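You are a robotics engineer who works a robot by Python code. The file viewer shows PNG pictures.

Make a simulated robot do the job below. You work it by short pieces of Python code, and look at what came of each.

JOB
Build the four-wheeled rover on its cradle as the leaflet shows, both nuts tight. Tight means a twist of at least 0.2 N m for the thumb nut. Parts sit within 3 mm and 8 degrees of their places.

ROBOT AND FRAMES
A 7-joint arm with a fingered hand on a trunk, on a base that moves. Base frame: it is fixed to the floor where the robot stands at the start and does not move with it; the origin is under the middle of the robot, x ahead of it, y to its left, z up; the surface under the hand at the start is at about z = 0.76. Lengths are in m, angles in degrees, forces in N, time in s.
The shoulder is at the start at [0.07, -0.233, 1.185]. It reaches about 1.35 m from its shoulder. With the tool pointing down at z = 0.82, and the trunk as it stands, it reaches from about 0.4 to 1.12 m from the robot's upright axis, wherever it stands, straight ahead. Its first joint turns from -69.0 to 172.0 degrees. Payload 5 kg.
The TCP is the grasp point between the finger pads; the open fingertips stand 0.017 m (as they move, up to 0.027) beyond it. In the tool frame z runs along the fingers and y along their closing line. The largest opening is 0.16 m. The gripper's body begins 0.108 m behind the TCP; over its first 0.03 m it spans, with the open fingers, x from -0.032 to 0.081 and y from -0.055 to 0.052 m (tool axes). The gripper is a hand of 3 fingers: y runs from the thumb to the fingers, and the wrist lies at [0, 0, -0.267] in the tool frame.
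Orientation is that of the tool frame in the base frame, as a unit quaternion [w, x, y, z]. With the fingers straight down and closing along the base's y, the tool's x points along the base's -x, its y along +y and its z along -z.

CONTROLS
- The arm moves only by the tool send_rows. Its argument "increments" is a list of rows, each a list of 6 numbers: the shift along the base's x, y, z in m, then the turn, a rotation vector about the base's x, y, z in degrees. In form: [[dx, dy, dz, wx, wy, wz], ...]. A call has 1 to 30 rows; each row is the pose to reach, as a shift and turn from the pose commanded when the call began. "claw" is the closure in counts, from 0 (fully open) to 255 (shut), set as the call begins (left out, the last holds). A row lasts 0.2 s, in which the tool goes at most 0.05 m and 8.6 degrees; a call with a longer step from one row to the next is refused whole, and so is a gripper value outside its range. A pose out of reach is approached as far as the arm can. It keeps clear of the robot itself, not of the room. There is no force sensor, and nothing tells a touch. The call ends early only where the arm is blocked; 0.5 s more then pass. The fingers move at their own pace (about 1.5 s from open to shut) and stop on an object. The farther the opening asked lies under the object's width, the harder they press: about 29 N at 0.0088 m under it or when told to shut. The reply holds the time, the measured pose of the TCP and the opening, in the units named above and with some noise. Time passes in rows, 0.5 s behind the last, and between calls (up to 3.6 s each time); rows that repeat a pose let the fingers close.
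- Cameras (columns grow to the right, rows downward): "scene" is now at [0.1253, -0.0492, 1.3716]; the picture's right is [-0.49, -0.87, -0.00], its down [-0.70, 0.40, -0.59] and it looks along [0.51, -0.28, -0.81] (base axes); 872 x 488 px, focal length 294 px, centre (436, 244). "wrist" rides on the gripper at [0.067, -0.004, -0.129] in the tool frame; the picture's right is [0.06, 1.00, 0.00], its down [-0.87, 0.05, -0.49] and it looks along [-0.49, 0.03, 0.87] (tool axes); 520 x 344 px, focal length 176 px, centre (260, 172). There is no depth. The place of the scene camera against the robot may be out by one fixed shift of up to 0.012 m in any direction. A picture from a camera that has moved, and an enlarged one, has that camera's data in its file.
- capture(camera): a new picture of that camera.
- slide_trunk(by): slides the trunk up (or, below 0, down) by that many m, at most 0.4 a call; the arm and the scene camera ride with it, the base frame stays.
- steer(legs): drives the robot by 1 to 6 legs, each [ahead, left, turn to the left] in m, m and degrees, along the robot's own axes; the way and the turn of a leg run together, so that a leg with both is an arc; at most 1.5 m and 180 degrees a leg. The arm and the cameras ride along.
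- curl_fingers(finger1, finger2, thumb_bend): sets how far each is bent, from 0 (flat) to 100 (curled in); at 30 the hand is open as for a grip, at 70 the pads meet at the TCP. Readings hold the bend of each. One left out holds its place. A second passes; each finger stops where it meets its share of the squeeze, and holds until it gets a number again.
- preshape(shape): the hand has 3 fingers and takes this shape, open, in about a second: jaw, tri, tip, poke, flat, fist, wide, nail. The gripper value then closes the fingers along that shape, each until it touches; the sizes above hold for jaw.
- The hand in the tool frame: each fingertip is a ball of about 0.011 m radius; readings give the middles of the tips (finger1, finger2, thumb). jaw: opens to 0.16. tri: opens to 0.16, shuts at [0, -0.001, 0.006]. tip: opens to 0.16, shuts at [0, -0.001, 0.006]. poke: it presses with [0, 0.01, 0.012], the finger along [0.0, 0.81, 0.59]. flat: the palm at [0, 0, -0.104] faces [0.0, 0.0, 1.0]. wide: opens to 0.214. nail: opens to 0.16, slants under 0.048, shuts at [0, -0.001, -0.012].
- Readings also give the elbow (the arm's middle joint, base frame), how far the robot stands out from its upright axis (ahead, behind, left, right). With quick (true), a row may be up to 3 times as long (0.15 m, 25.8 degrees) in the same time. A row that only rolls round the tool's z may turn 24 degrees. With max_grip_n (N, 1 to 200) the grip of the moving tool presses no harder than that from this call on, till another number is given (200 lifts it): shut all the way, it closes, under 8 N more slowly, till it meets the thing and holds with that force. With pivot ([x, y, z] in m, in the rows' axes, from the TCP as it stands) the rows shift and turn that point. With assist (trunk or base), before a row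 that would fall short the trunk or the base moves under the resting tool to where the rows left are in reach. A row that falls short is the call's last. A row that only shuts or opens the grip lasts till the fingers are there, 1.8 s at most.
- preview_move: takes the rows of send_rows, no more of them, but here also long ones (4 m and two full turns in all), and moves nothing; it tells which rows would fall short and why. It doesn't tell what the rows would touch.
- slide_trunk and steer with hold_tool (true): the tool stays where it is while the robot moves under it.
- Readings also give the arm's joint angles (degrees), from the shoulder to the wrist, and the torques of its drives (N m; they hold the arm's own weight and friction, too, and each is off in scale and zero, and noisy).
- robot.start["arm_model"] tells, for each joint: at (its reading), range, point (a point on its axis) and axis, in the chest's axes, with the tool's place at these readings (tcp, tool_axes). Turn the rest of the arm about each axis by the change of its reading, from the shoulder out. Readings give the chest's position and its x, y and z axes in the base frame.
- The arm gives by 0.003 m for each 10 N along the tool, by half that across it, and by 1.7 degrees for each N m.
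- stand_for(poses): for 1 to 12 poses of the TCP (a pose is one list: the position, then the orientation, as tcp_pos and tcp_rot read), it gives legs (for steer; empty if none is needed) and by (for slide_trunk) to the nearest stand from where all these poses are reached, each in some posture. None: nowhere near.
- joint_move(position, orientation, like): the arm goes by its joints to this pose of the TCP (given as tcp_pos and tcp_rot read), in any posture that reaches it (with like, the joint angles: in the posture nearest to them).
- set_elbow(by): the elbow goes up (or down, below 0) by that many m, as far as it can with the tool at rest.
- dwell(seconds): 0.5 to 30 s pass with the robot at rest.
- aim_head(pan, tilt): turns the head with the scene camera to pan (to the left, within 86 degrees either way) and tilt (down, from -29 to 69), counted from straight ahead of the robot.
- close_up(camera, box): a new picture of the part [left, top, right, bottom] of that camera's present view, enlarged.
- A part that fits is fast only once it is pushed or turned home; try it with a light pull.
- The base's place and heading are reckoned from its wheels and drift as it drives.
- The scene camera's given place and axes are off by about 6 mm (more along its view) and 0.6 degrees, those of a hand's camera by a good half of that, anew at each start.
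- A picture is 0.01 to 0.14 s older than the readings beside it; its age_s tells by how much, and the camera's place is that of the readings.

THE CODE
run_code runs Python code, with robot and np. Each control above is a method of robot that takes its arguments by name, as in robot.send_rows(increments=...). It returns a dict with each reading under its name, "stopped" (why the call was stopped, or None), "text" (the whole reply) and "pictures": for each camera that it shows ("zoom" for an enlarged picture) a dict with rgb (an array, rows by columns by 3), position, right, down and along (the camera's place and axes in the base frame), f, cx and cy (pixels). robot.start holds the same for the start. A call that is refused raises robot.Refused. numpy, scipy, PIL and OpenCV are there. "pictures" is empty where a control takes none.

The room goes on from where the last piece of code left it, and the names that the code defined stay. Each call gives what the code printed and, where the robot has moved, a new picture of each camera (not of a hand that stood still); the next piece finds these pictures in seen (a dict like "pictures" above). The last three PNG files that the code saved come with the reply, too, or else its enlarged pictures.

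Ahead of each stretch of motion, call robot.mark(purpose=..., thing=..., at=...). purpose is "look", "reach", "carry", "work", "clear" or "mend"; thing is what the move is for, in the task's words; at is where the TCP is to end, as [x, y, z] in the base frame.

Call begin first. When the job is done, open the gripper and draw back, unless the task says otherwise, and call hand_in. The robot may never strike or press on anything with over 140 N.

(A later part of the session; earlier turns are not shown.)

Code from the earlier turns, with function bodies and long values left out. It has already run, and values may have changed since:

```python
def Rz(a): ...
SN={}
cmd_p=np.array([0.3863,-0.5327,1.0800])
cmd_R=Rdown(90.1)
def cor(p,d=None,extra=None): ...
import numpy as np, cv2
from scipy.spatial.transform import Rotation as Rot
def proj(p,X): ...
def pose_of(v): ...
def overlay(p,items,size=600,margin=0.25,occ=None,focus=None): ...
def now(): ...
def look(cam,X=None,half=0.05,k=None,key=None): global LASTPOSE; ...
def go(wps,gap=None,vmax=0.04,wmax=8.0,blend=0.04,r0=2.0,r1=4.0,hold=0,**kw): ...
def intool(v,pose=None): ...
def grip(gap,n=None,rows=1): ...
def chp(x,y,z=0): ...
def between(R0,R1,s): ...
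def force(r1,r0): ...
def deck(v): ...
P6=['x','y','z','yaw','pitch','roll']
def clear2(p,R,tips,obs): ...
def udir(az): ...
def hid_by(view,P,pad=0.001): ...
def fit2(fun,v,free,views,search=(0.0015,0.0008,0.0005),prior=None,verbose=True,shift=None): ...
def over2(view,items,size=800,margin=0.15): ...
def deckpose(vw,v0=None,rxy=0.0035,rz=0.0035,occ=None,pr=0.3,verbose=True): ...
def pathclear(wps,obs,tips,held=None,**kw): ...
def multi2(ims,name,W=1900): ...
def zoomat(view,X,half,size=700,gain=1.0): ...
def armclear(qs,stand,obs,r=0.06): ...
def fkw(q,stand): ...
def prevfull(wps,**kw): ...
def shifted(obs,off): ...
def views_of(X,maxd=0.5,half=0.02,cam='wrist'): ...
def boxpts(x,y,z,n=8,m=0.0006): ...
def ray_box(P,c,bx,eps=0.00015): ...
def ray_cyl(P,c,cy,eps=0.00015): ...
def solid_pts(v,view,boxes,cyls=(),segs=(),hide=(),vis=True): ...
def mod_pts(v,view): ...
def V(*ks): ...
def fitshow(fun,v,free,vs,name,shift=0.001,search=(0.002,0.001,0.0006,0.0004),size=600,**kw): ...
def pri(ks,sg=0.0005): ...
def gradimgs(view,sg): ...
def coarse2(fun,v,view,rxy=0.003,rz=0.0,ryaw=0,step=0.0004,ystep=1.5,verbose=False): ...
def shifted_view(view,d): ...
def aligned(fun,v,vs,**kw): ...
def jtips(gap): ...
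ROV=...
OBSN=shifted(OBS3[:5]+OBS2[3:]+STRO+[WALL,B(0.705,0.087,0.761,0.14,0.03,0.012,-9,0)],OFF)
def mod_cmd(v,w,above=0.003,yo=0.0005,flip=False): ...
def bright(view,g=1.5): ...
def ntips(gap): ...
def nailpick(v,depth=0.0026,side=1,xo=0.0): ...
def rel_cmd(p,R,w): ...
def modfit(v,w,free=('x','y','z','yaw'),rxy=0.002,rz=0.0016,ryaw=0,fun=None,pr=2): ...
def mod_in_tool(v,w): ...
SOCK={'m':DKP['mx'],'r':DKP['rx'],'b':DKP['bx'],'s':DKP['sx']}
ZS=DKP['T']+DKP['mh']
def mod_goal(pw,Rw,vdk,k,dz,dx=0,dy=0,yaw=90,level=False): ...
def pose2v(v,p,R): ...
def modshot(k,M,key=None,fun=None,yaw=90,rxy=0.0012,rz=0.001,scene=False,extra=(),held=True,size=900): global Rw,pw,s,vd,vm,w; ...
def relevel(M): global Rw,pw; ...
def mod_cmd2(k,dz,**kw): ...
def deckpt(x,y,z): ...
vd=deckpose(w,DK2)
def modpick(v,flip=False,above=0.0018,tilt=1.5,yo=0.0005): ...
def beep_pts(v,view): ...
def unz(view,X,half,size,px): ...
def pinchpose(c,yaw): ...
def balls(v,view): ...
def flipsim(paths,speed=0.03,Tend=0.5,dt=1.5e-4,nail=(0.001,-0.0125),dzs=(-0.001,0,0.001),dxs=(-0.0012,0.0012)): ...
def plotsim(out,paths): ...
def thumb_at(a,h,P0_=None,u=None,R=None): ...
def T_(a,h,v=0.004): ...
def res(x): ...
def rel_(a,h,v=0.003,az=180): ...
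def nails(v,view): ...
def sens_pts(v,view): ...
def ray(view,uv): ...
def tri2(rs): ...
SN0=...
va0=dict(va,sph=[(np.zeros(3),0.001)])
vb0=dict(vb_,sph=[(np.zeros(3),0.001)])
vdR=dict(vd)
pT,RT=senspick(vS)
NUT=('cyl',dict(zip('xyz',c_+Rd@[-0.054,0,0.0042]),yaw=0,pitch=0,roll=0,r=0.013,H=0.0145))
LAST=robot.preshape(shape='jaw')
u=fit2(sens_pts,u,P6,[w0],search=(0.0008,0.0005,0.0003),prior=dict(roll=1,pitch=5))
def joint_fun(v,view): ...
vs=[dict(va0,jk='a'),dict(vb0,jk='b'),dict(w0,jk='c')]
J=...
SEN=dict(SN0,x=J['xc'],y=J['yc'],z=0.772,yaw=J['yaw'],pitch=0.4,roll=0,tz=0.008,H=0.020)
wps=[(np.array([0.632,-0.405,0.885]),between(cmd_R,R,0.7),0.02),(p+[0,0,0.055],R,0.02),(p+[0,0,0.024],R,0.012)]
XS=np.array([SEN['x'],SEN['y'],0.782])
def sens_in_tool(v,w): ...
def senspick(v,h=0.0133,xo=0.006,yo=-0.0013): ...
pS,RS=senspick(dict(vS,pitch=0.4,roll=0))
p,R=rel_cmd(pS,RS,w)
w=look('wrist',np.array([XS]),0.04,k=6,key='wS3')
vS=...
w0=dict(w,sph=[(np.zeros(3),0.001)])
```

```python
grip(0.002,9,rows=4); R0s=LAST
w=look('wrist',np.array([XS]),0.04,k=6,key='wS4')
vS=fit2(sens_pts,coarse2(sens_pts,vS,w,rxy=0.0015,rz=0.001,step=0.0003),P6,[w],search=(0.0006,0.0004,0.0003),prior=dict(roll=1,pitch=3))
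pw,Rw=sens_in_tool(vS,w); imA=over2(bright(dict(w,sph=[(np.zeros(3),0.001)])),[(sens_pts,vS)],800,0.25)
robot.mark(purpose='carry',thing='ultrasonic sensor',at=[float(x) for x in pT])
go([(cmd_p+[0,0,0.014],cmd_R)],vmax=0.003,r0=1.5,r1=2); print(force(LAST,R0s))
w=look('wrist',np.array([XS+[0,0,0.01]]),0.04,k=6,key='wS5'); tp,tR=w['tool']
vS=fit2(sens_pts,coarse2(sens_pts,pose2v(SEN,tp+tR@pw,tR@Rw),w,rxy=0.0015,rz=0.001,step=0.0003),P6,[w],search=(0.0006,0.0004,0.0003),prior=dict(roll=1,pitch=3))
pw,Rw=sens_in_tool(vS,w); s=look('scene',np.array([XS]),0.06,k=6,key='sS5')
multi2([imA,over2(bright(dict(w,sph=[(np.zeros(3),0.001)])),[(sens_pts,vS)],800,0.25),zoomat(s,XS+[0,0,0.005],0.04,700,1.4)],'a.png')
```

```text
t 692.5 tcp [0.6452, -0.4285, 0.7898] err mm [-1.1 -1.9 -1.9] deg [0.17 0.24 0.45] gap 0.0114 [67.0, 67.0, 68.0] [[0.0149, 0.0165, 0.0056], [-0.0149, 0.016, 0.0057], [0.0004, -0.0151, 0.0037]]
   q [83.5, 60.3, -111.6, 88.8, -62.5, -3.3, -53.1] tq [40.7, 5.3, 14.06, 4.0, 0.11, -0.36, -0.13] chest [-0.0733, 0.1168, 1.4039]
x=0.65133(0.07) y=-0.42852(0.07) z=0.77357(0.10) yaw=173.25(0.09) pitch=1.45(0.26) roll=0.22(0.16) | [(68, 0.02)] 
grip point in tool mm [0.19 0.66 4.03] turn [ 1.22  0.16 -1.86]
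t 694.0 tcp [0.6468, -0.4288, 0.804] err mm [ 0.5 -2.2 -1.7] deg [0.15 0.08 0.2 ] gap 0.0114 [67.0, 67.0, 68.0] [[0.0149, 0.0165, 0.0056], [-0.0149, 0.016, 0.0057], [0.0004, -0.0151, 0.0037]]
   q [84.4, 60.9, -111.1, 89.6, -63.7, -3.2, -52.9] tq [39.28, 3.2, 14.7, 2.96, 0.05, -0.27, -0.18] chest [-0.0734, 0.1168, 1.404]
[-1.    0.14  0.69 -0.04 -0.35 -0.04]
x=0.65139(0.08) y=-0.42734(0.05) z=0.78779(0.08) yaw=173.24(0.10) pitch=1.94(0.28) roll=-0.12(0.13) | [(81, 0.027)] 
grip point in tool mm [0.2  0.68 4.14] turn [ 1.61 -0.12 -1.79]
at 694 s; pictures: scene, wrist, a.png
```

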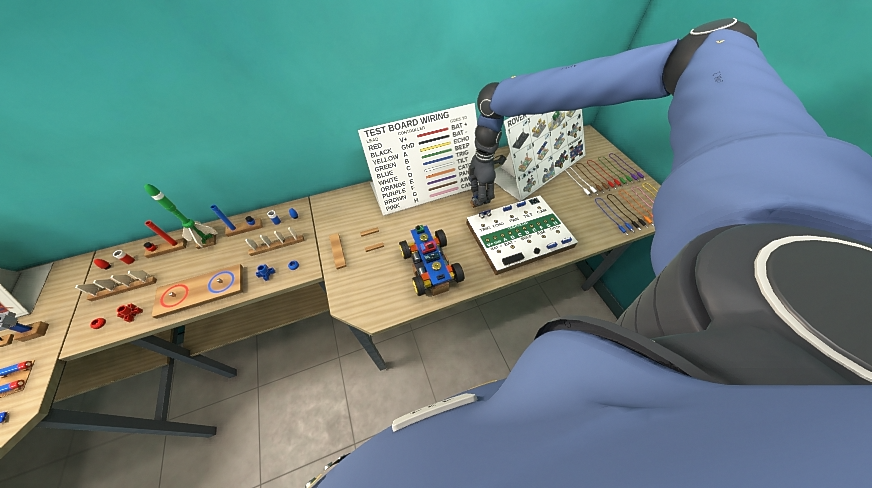

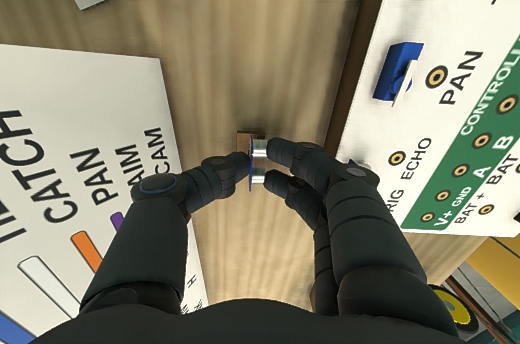

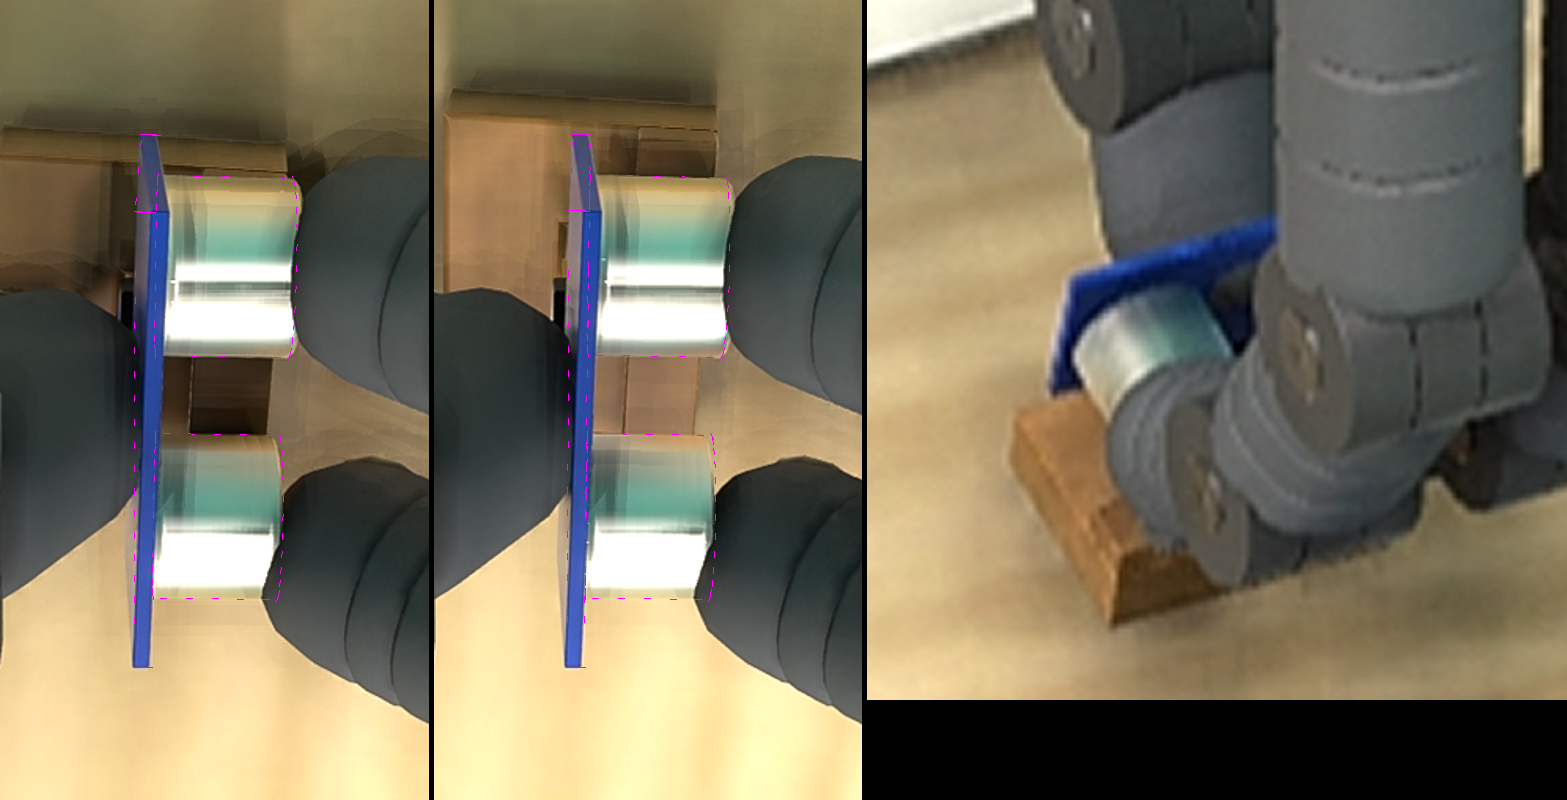

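```python
XG=tp+tR@np.array([0,-0.003,0.005]); w0=dict(w,sph=[(np.zeros(3),0.001)]+[(tp+tR@np.array(t),0.0108) for t in LAST['fingertips']])
cands=[]
for pt in (3,5,7,9):
    u=dict(vS,pitch=pt,yaw=171.5)
    u=coarse2(sens_pts,u,w0,rxy=0.0015,rz=0.0006,ryaw=1.5,step=0.0002,verbose=True)
    u=fit2(sens_pts,u,P6,[w0],search=(0.0003,0.0002),prior=dict(roll=1,pitch=30)); cands.append(u)
wz=dict(w,sph=[(np.zeros(3),0.001)])
multi2([zoomat(w,XG,0.028,1000,1.5),over2(bright(wz),[(sens_pts,cands[1])],1000,0.1),over2(bright(wz),[(sens_pts,cands[2])],1000,0.1)],'a.png')
```

```text
coarse [ 0.1 -0.1  0. ] 0.0 3.47
x=0.65223(0.04) y=-0.42744(0.04) z=0.78786(0.08) yaw=171.50(0.08) pitch=5.57(0.12) roll=-0.40(0.06) | [(94, 0.013)] 
coarse [ 0.7 -0.3  0.4] 0.0 3.81
x=0.65223(0.03) y=-0.42744(0.04) z=0.78786(0.08) yaw=171.52(0.07) pitch=5.55(0.11) roll=-0.40(0.06) | [(97, 0.014)] 
coarse [ 1.3 -0.3  0.2] 0.0 3.53
x=0.65223(0.03) y=-0.42744(0.04) z=0.78786(0.08) yaw=171.52(0.07) pitch=5.55(0.11) roll=-0.40(0.06) | [(97, 0.014)] 
coarse [ 1.5 -0.5  0.6] -1.5 2.84
x=0.65223(0.03) y=-0.42744(0.04) z=0.78786(0.08) yaw=171.53(0.07) pitch=5.54(0.11) roll=-0.42(0.06) | [(96, 0.013)]
at 694 s; pictures: a.png
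```

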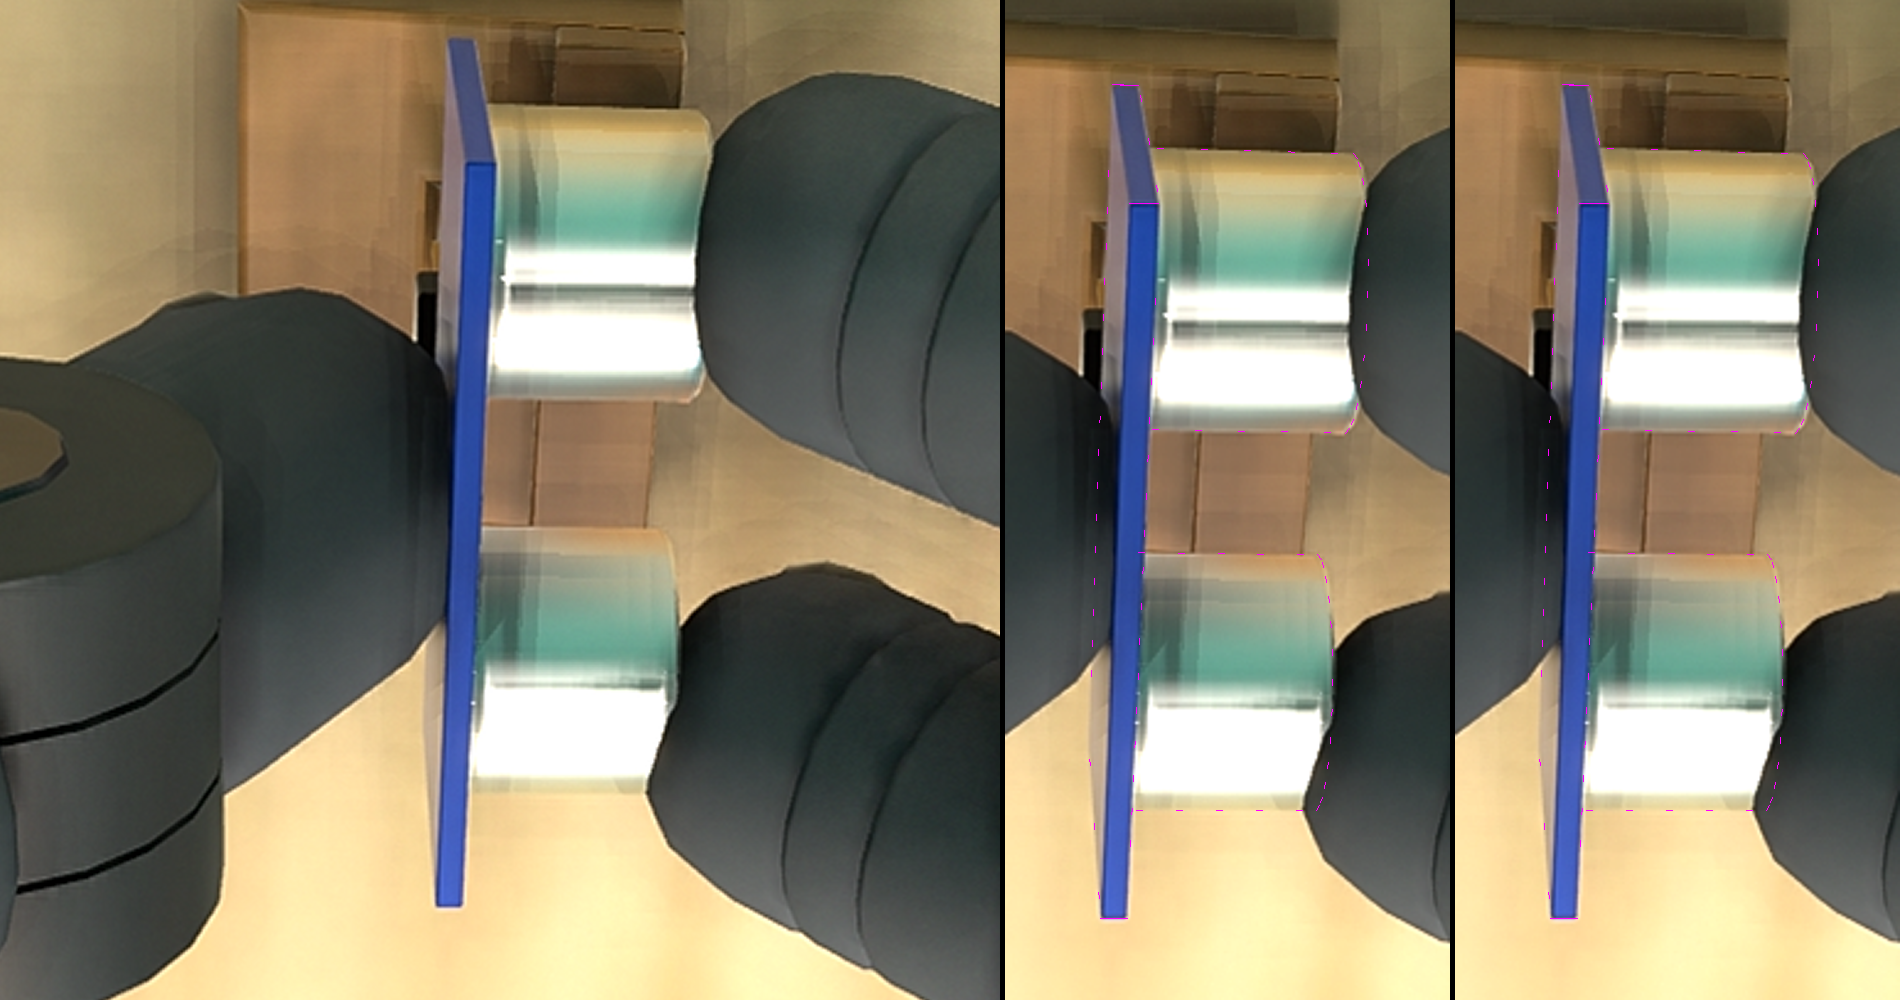

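```python
vS=cands[1]; pw,Rw=sens_in_tool(vS,w); ps,Rs=pose_of(vS)
for t in LAST['fingertips']: print('ball in sensor frame',(Rs.T@(tp+tR@np.array(t)-ps)*1000).round(1))
def hit(px,ax,val):
    o,d=ray(w,unz(w,XG,0.028,1000,px)); o=Rs.T@(o-ps); d=Rs.T@d; return ((o+d*(val-o[ax])/d[ax])*1000).round(2)
hc=hit((418,291),2,0.0); print('header top corner',hc,'bottom',hit((417,272),1,hc[1]*1e-3),'pin',[hit((436,240),1,y_) for y_ in (0.0038,0.005,0.006)])
XP=ps+Rs@np.array([0,0.008,-0.003]); 
def sens_goal(dz,vdk,hh=0.003,dx=0,dy=0):
    c,Rd=pose_of(vdk); Rm=Rz(vdk['yaw']+180); R=Rm@Rw.T
    return c+Rd@np.array([SOCK['s']+dx,dy,ZS+hh+dz])-R@pw,R
pT,RT=sens_goal(0,vdR); print(pT,clear2(pT,RT,LAST['fingertips'],[NUT]+ROV[2:]))
c_,Rd=pose_of(vdR); print('thumb ball in deck frame',(Rd.T@(pT+RT@np.array(LAST['fingertips'][2])-c_)*1000).round(1))
multi2([zoomat(w,XP,0.009,800,2.2),zoomat(cor(SN['w39']),np.array([J['xb'],J['yb'],0.772]),0.016,800,2.0)],'a.png')
```

```text
grip point in tool mm [0.05 0.65 4.49] turn [ 5.21 -0.37 -0.08]
ball in sensor frame [21.9 14.8 13.7]
ball in sensor frame [ 21.4 -15.   13.4]
ball in sensor frame [-9.8  0.4 12.7]
header top corner [-1.96  7.27  0.  ] bottom [-1.92  7.27 -2.94] pin [array([ -0.12,   3.8 , -17.01]), array([ -0.28,   5.  , -13.95]), array([ -0.41,   6.  , -11.41])]
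[ 0.3927 -0.1264  0.8873] [3, 50, 51, 124, 124]
thumb ball in deck frame [-77.9  -0.4  28.5]
at 694 s; pictures: a.png
```

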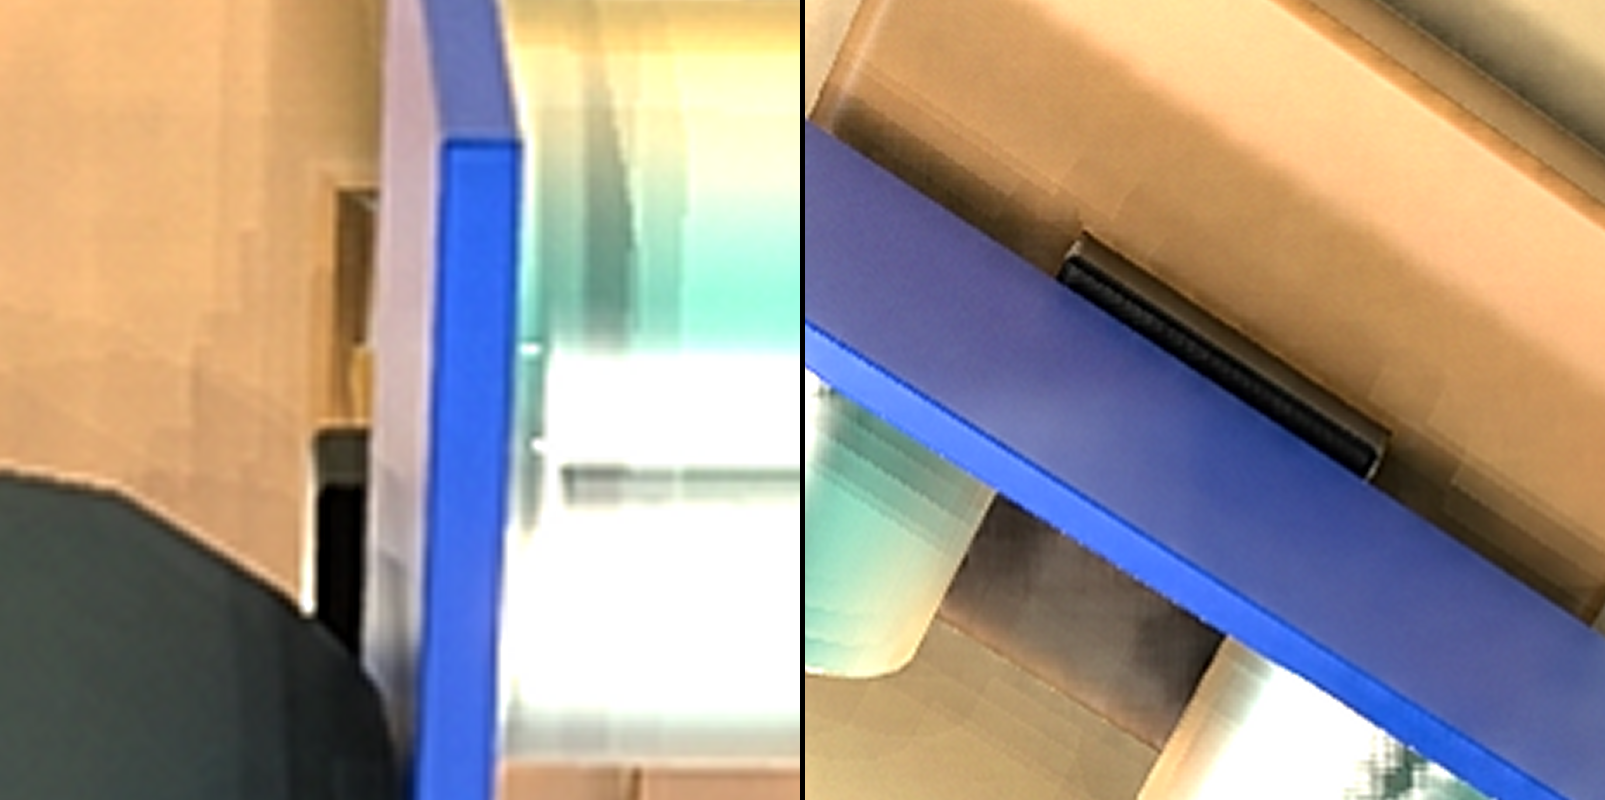

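```python
pg,Rg=sens_goal(0.0135,vdR); pg,Rg=rel_cmd(pg,Rg,w); print(pg)
wps=[(cmd_p+[-0.003,0.003,0.055],cmd_R),(np.array([0.55,-0.33,0.905]),between(cmd_R,Rg,0.4)),(np.array([0.405,-0.175,0.925]),between(cmd_R,Rg,0.95)),(pg+[0,-0.004,0.014],Rg),(pg,Rg,0.008)]
held=[(pw+Rw@np.array([0.004,y_,0.008]),0.013) for y_ in(-0.013,0.013)]+[(pw+Rw@np.array([0,0,-0.005]),0.007)]
c=pathclear(wps,ROV+OBSN,LAST['fingertips'],held=held,vmax=0.035,blend=0.012); print(c.min(0),c[:,1]); print(prevfull(wps))
robot.mark(purpose='carry',thing='ultrasonic sensor',at=[float(x) for x in pT])
go(wps,vmax=0.035,blend=0.012,gap=0.002,max_grip_n=10)
def sensshot(key=None,hh=0.003):
    global w,vS,vd,pw,Rw,s
    w=look('wrist',np.array([chp(a,b,0.05) for a in(-0.1,0.104) for b in(-0.03,0.03)]+[now()[0]]),0.025,k=6,key=key); tp,tR=w['tool']
    w0=dict(w,sph=[(tp+tR@np.array(t),0.0108) for t in LAST['fingertips']]); u0=pose2v(SEN,tp+tR@pw,tR@Rw); bb=None
    for dp in (0,-3,3,-6):
        u=coarse2(sens_pts,dict(u0,pitch=u0['pitch']+dp),w0,rxy=0.0014,rz=0.0008,step=0.0002); u=fit2(sens_pts,u,P6,[w0],search=(0.0003,0.0002),prior=dict(roll=3,pitch=30),verbose=False)
        P,Tn,ok=sens_pts(u,w0); ok=ok&~hid_by(w0,P); uv=proj(w0,P[ok]); t=proj(w0,P[ok]+Tn[ok]*1e-4)-uv; t/=np.linalg.norm(t,axis=1)[:,None]; gx,gy=gradimgs(w0,1.0); iu=np.round(uv[:,0]-0.5).astype(int); iv=np.round(uv[:,1]-0.5).astype(int)
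        sc=np.sqrt(np.minimum(np.linalg.norm(-gx[iv,iu]*t[:,1:2]+gy[iv,iu]*t[:,0:1],axis=1),25)).mean()
        if bb is None or sc>bb[0]: bb=(sc,u)
    vS=bb[1]; pw,Rw=sens_in_tool(vS,w); p,R=pose_of(vS)
    cover=[(p+R@np.array([0.006,y_,0.008]),0.0105) for y_ in(-0.013,0.013)]+[(p+R@np.array([0,y_,z_]),0.003) for y_ in np.linspace(-0.021,0.021,10) for z_ in (0.002,0.007,0.012,0.018)]+[(chp(x_,y_,0.058),0.012) for x_ in(-0.02,0.008,0.024,0.091) for y_ in((-0.012,0,0.012) if x_<0.05 else (-0.003,0.003))]
    w2=dict(w,sph=w['sph']+cover); vd=deckpose(w2,vdR,rxy=0.003,rz=0.003)
    c,Rd=pose_of(vd); d=Rd.T@(p+R@np.array([0,0,-0.010])-c)-[SOCK['s'],0,ZS]; e=np.degrees(Rot.from_matrix(Rd.T@R@Rz(180)).as_rotvec())
    print('pin tips from socket mm',(d*1000).round(2),'turn about deck xyz',e.round(2),'| header gap %.2f'%((d[2]+0.010-hh)*1000))
    s=look('scene',np.array([chp(SOCK['s'],0,0.065)]),0.05,k=6)
    multi2([overlay(w2,[(deck,vd)],size=700,margin=0.05),over2(bright(dict(w,sph=[(np.zeros(3),0.001)])),[(sens_pts,vS)],800,0.25),zoomat(s,chp(SOCK['s'],0,0.065),0.04,700,1.5)],'a.png'); return d,e
d,e=sensshot('wS6')
```

```text
[ 0.3934 -0.1265  0.9015]
[ 40  -1  50  51  65 133  34  29  48 134 205 -12  64  44 265 311 270 330] [203 203 196 174 155 137 119  99  79  61  45  33  24  14   7   2   0  -1]
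(17, 'every row is in reach')
t 697.8 tcp [0.3925, -0.1288, 0.9008] err mm [-0.9 -2.3 -0.7] deg [ 0.13 -0.13 -0.1 ] gap 0.0113 [67.0, 67.0, 68.0] [[0.0147, 0.0158, 0.0065], [-0.0149, 0.016, 0.0057], [0.0004, -0.0152, 0.0045]]
   q [92.2, 50.7, -116.6, 134.3, -71.6, -11.3, -0.3] tq [35.94, -0.32, 11.58, 7.45, 0.11, -0.17, -0.14] chest [-0.0728, 0.1192, 1.4078]
grip point in tool mm [-0.12  0.52  4.31] turn [ 3.11  0.67 -0.09]
x=0.4853(0.04) y=-0.1389(0.04) z=0.8524(0.14) yaw=-8.45(0.03) pitch=-0.02(0.09) roll=0.02(0.18) | n,med mm [(218, 0.06)]
pin tips from socket mm [-1.24 -2.87  7.46] turn about deck xyz [-1.22  1.93 -0.35] | header gap 14.46
at 698 s; pictures: scene, wrist, a.png
```

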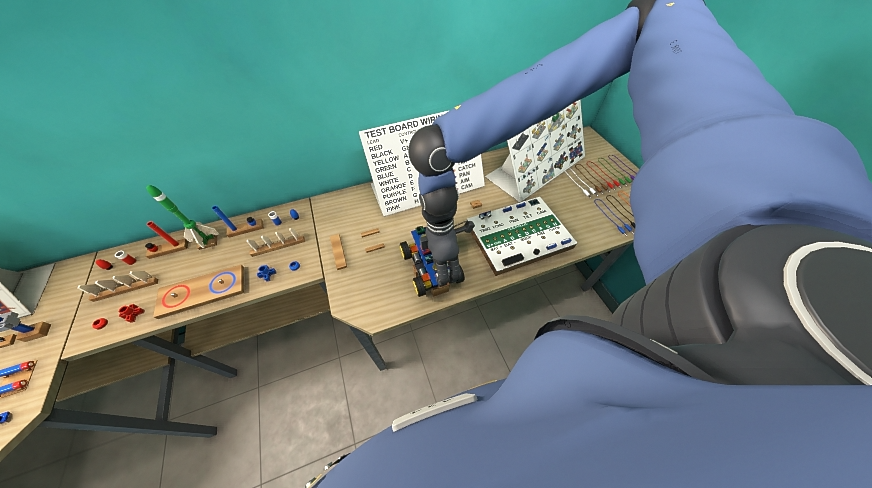

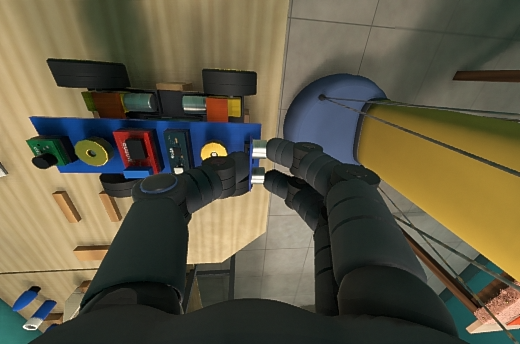

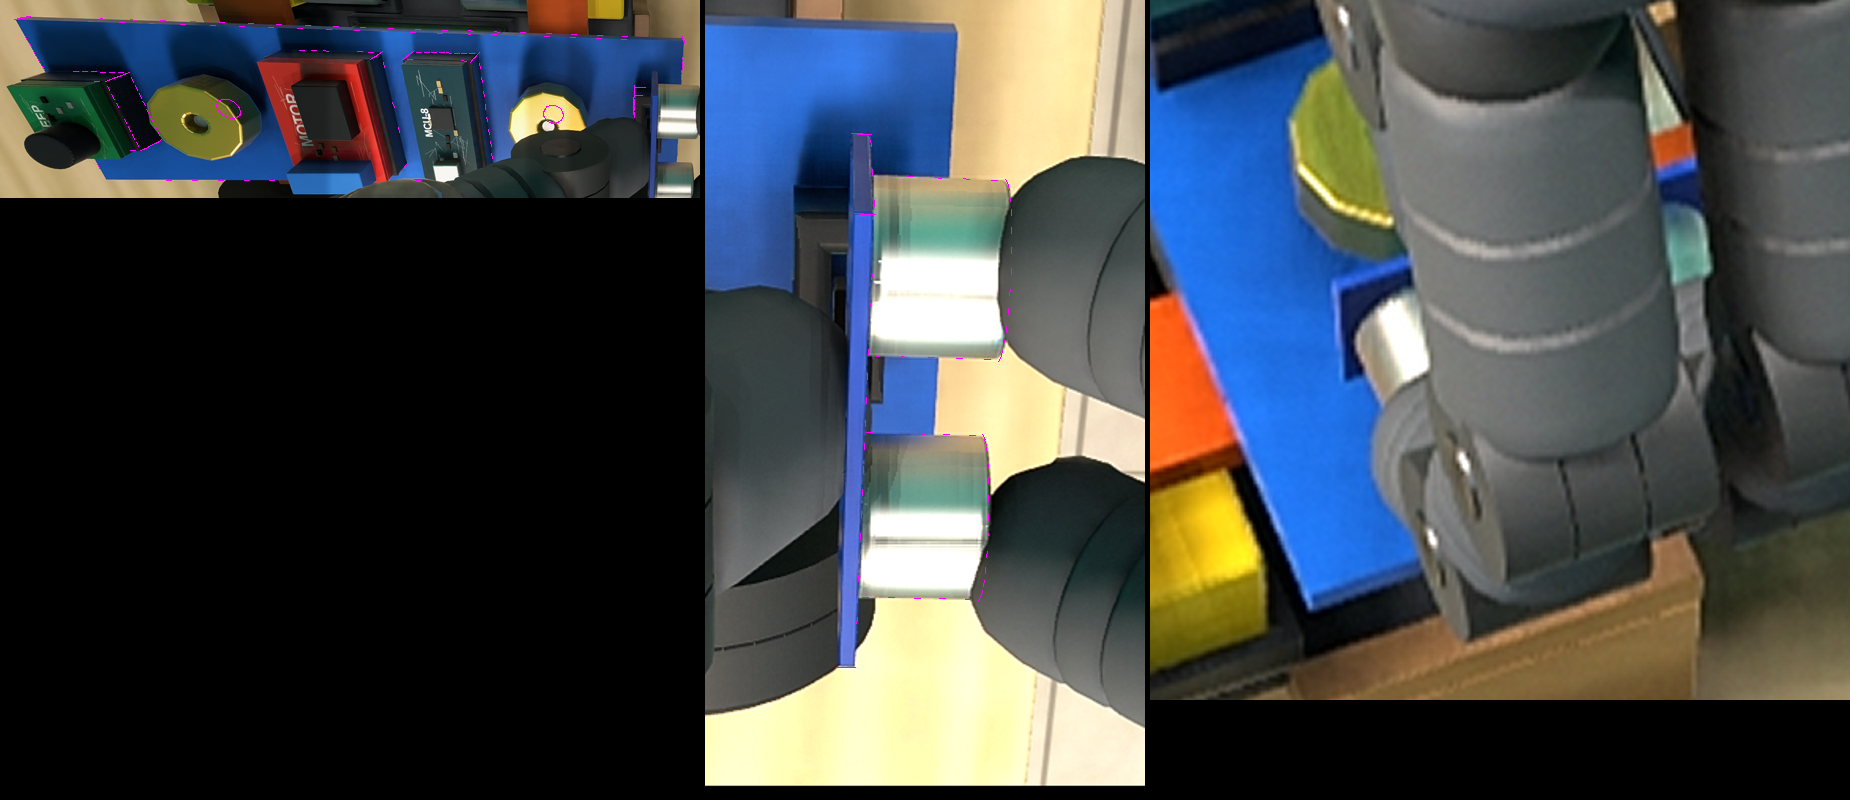

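```python
p,R=rel_cmd(*sens_goal(0.0088,vd),w); print((p-cmd_p)*1000)
go([(p+[0,0,0.002],R),(p,R)],vmax=0.003,wmax=2,blend=0.001,r1=2)
d,e=sensshot('wS7')
```

```text
[ 0.6479  2.1905 -5.8187]
t 699.0 tcp [0.3948, -0.1257, 0.8954] err mm [ 0.8 -1.4 -0.3] deg [ 0.24  0.07 -0.09] gap 0.0113 [67.0, 67.0, 68.0] [[0.0147, 0.0158, 0.0065], [-0.0149, 0.016, 0.0057], [0.0004, -0.0152, 0.0045]]
   q [91.3, 51.5, -116.5, 134.9, -70.3, -14.2, -1.4] tq [36.33, 0.76, 10.96, 7.24, 0.18, -0.3, -0.19] chest [-0.0729, 0.1193, 1.4078]
grip point in tool mm [-0.11  0.6   4.34] turn [ 3.03  0.6  -0.37]
x=0.4843(0.04) y=-0.1395(0.05) z=0.8542(0.14) yaw=-8.47(0.03) pitch=-0.10(0.09) roll=-0.09(0.19) | n,med mm [(235, 0.05)]
pin tips from socket mm [-0.22  0.55  1.41] turn about deck xyz [0.27 0.22 0.32] | header gap 8.41
at 699 s; pictures: scene, wrist, a.png
```

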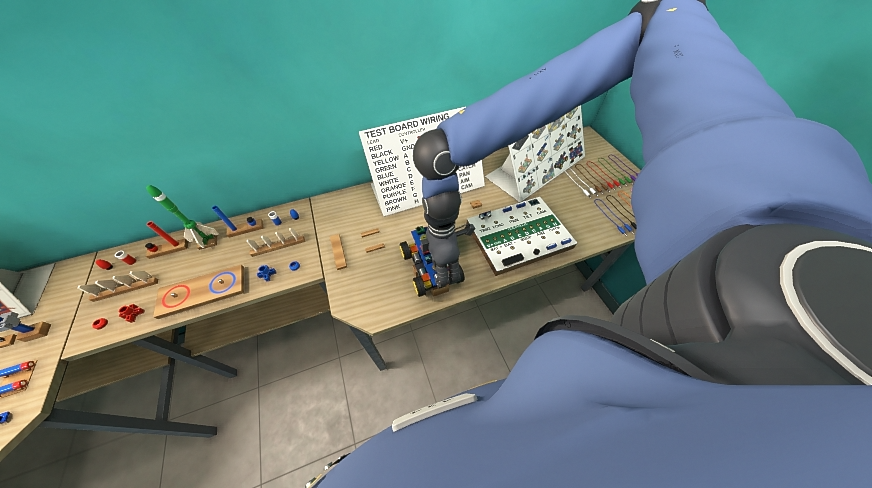

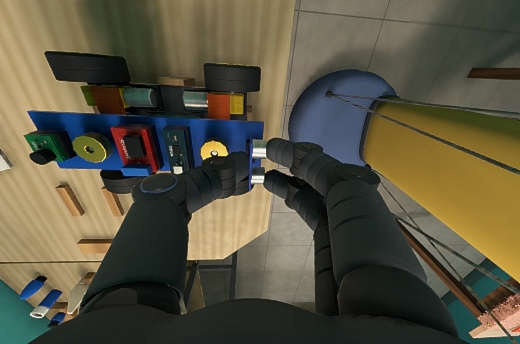

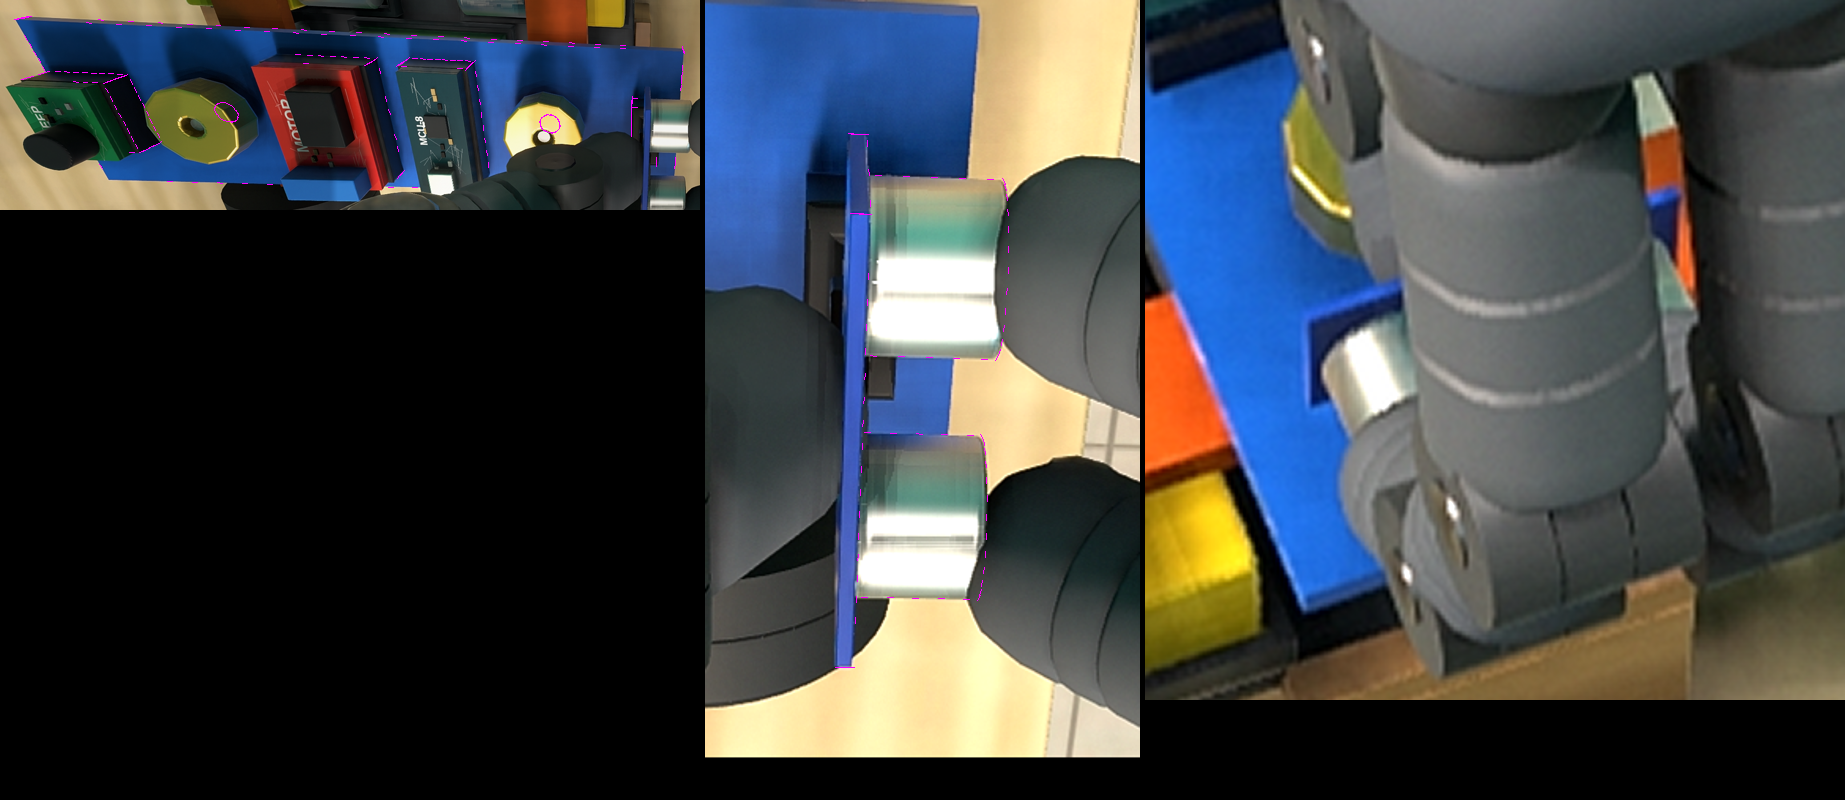

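```python
R0s=LAST
p,R=rel_cmd(*sens_goal(0.0075,vd),w); robot.mark(purpose='work',thing='ultrasonic sensor',at=[float(x) for x in p+[0,0,-0.0075]])
go([(p,R),(p+[0,0,-0.0052],R)],vmax=0.0013,blend=0.0003,r0=1,r1=1.5,gap=0.002,max_grip_n=12)
print(force(LAST,R0s))
d,e=sensshot('wS8'); print('z err',w['tool'][0][2]-cmd_p[2])
```

```text
t 700.6 tcp [0.3948, -0.1258, 0.8908] err mm [ 0.7 -1.   1.2] deg [0.35 0.09 0.32] gap 0.0112 [67.0, 67.0, 68.0] [[0.0147, 0.0158, 0.0065], [-0.0149, 0.016, 0.0057], [0.0004, -0.0152, 0.0045]]
   q [90.8, 51.4, -116.6, 134.6, -70.0, -14.5, -1.8] tq [34.62, -0.46, 9.75, 5.58, 0.33, -0.91, -0.09] chest [-0.0731, 0.1176, 1.4076]
[-1.71 -0.45  6.56  0.13  0.06  0.08]
grip point in tool mm [-0.05  0.75  3.7 ] turn [ 1.6   0.75 -0.25]
x=0.4863(0.05) y=-0.1390(0.05) z=0.8533(0.14) yaw=-8.53(0.03) pitch=-0.04(0.09) roll=-0.04(0.19) | n,med mm [(206, 0.05)]
pin tips from socket mm [-0.63  0.21 -2.18] turn about deck xyz [0.15 1.67 0.26] | header gap 4.82
z err 0.0014070191705991553
at 701 s; pictures: scene, wrist, a.png
```

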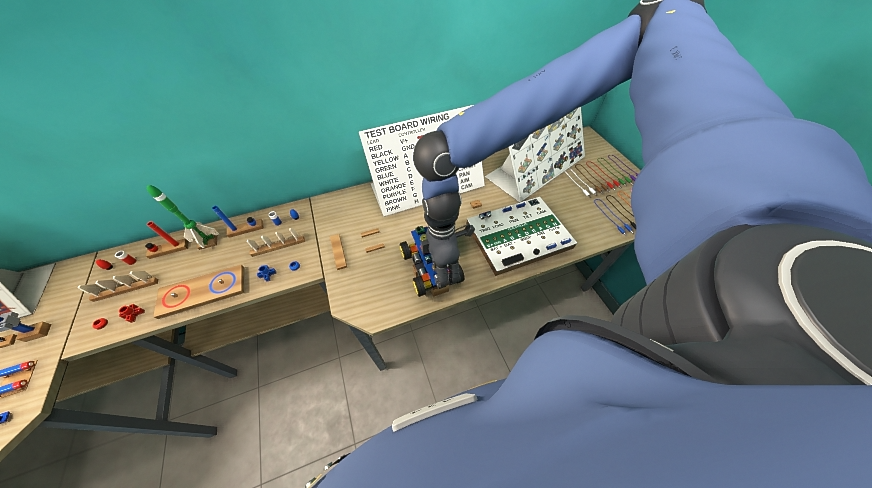

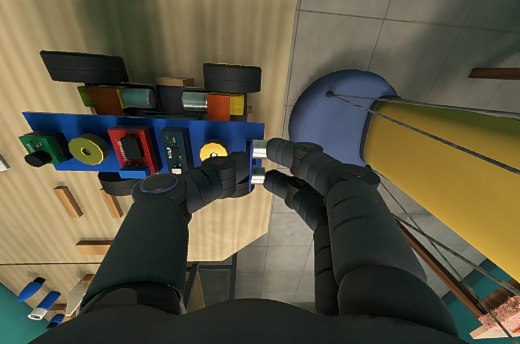

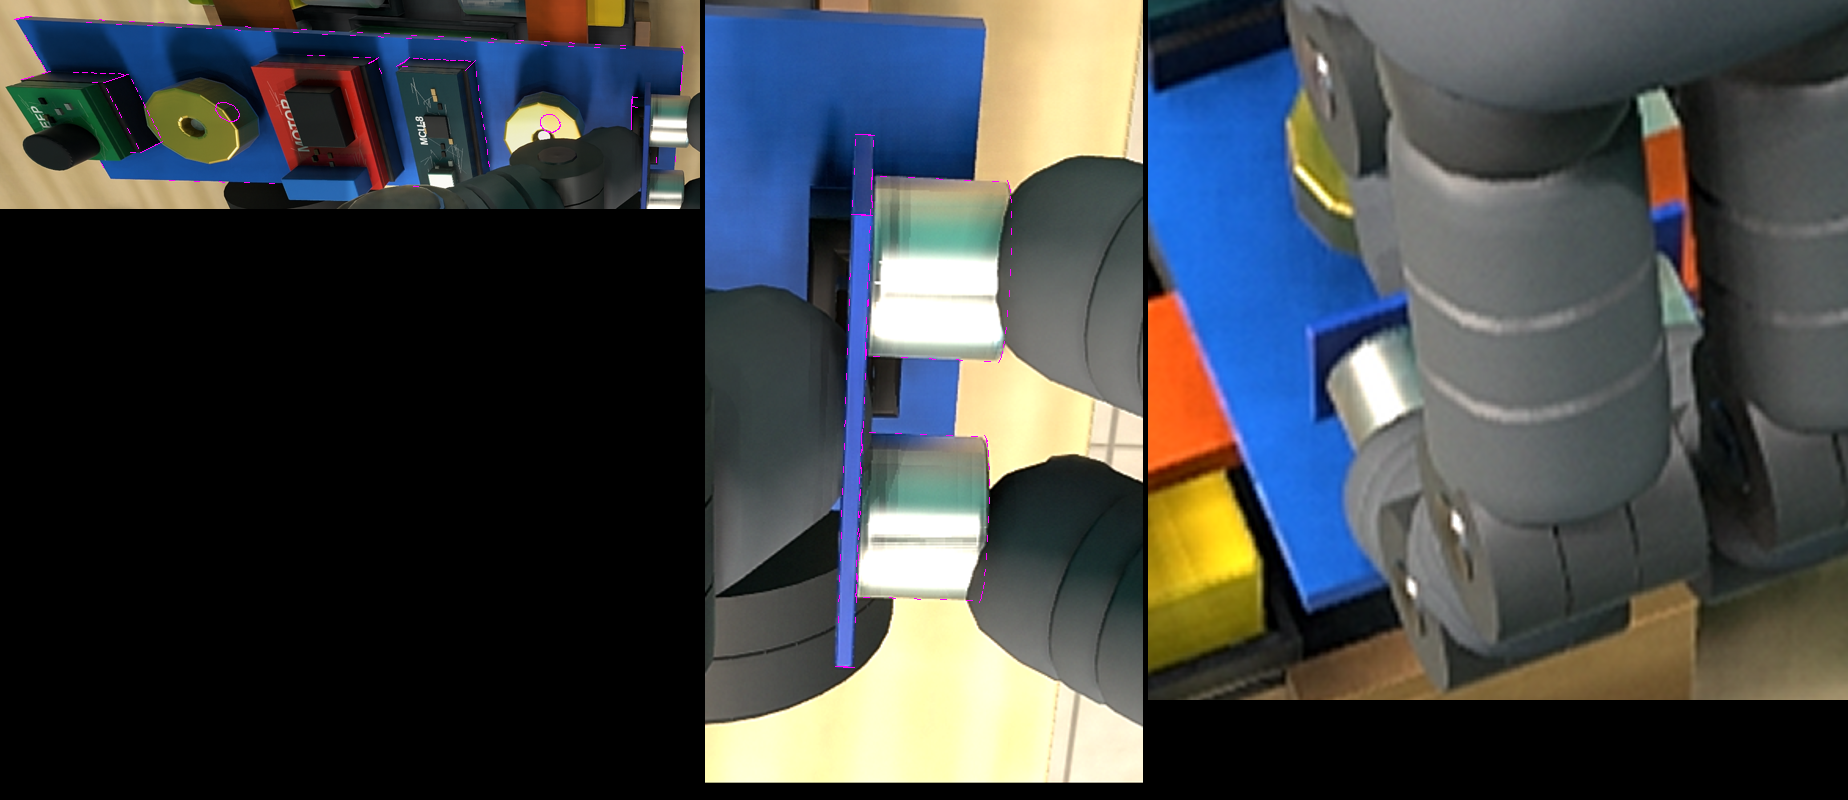

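```python
Q=Rot.from_rotvec(udir(81.5)*np.radians(-1.7)).as_matrix(); piv=cmd_p+cmd_R@(pw+Rw@np.array([0,0,-0.008]))
p=piv+Q@(cmd_p-piv)+udir(-8.5)*0.0003; R=Q@cmd_R
go([(p+[0,0,-0.001],R),(p+[0,0,-0.0045],R)],vmax=0.0012,wmax=1.5,blend=0.0003,r0=1,r1=1.5,gap=0.0,max_grip_n=18)
print(force(LAST,R0s))
d,e=sensshot('wS9'); print('z err',w['tool'][0][2]-cmd_p[2])
```

```text
t 701.8 tcp [0.3921, -0.1261, 0.8869] err mm [-1.5 -1.4  2. ] deg [0.22 0.09 0.16] gap 0.0114 [67.0, 68.0, 68.0] [[0.0147, 0.0158, 0.0065], [-0.0144, 0.0162, 0.0047], [-0.0004, -0.0147, 0.0035]]
   q [90.3, 51.2, -116.9, 135.3, -70.1, -17.3, -0.6] tq [33.78, 1.02, 9.76, 5.73, -0.06, -1.23, -0.22] chest [-0.0732, 0.1177, 1.4075]
[-1.69  0.85  6.78  0.07  0.34 -0.04]
grip point in tool mm [-0.02  1.28  3.26] turn [ 3.16 -0.09  0.22]
x=0.4849(0.05) y=-0.1386(0.05) z=0.8529(0.13) yaw=-8.40(0.03) pitch=-0.00(0.08) roll=-0.06(0.19) | n,med mm [(222, 0.05)]
pin tips from socket mm [-0.52  0.32 -6.11] turn about deck xyz [ 0.69 -1.78 -0.55] | header gap 0.89
z err 0.0010787358189962015
at 702 s; pictures: scene, wrist, a.png
```

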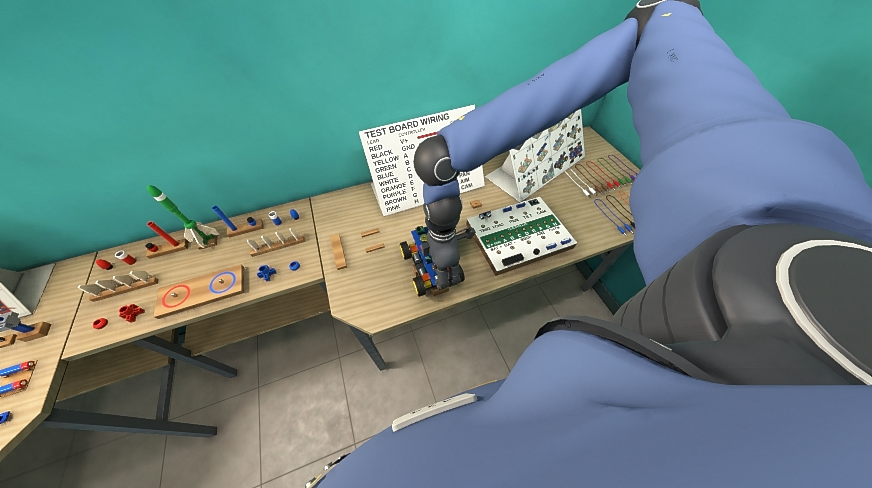

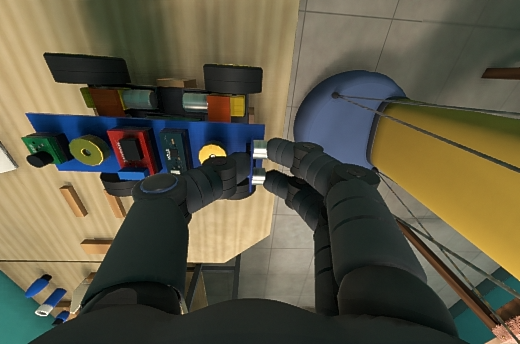

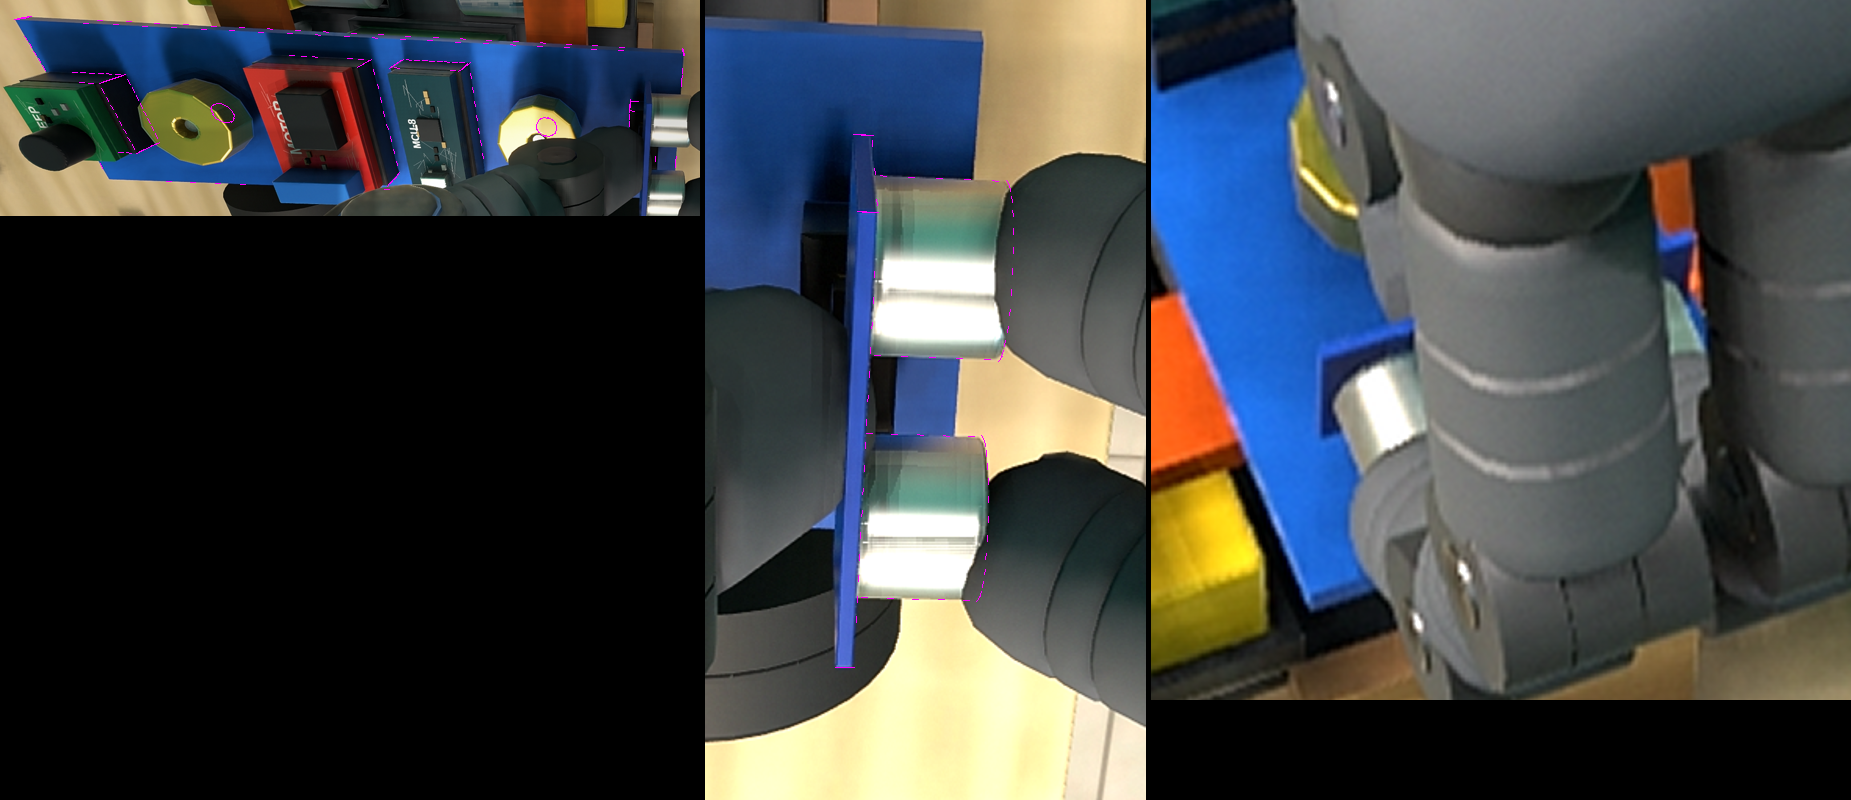

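```python
p=cmd_p+udir(-8.5)*0.0007
go([(p+[0,0,-0.0007],cmd_R),(p+[0,0,-0.0043],cmd_R)],vmax=0.0012,blend=0.0003,r0=1,r1=1.5)
print(force(LAST,R0s))
d,e=sensshot('wS10'); print('z err',w['tool'][0][2]-cmd_p[2])
```

```text
t 703.1 tcp [0.3935, -0.1257, 0.8851] err mm [-0.8 -0.9  4.5] deg [0.22 0.09 0.16] gap 0.0121 [67.0, 67.0, 68.0] [[0.0153, 0.0173, 0.0063], [-0.0154, 0.0169, 0.0058], [-0.0004, -0.0147, 0.0035]]
   q [90.0, 51.0, -116.9, 135.1, -70.1, -17.4, -0.6] tq [32.05, 0.21, 8.52, 3.79, 0.45, -1.53, -0.24] chest [-0.0747, 0.1177, 1.4083]
[-3.63 -0.36 14.27  0.07  0.17 -0.06]
grip point in tool mm [0.04 1.72 2.61] turn [5.53 0.48 0.27]
x=0.4855(0.05) y=-0.1386(0.05) z=0.8534(0.14) yaw=-8.65(0.03) pitch=0.08(0.09) roll=0.03(0.18) | n,med mm [(202, 0.04)]
pin tips from socket mm [-0.14  0.37 -6.96] turn about deck xyz [-0.03 -4.21 -0.48] | header gap 0.04
z err 0.004202035749137245
at 703 s; pictures: scene, wrist, a.png
```

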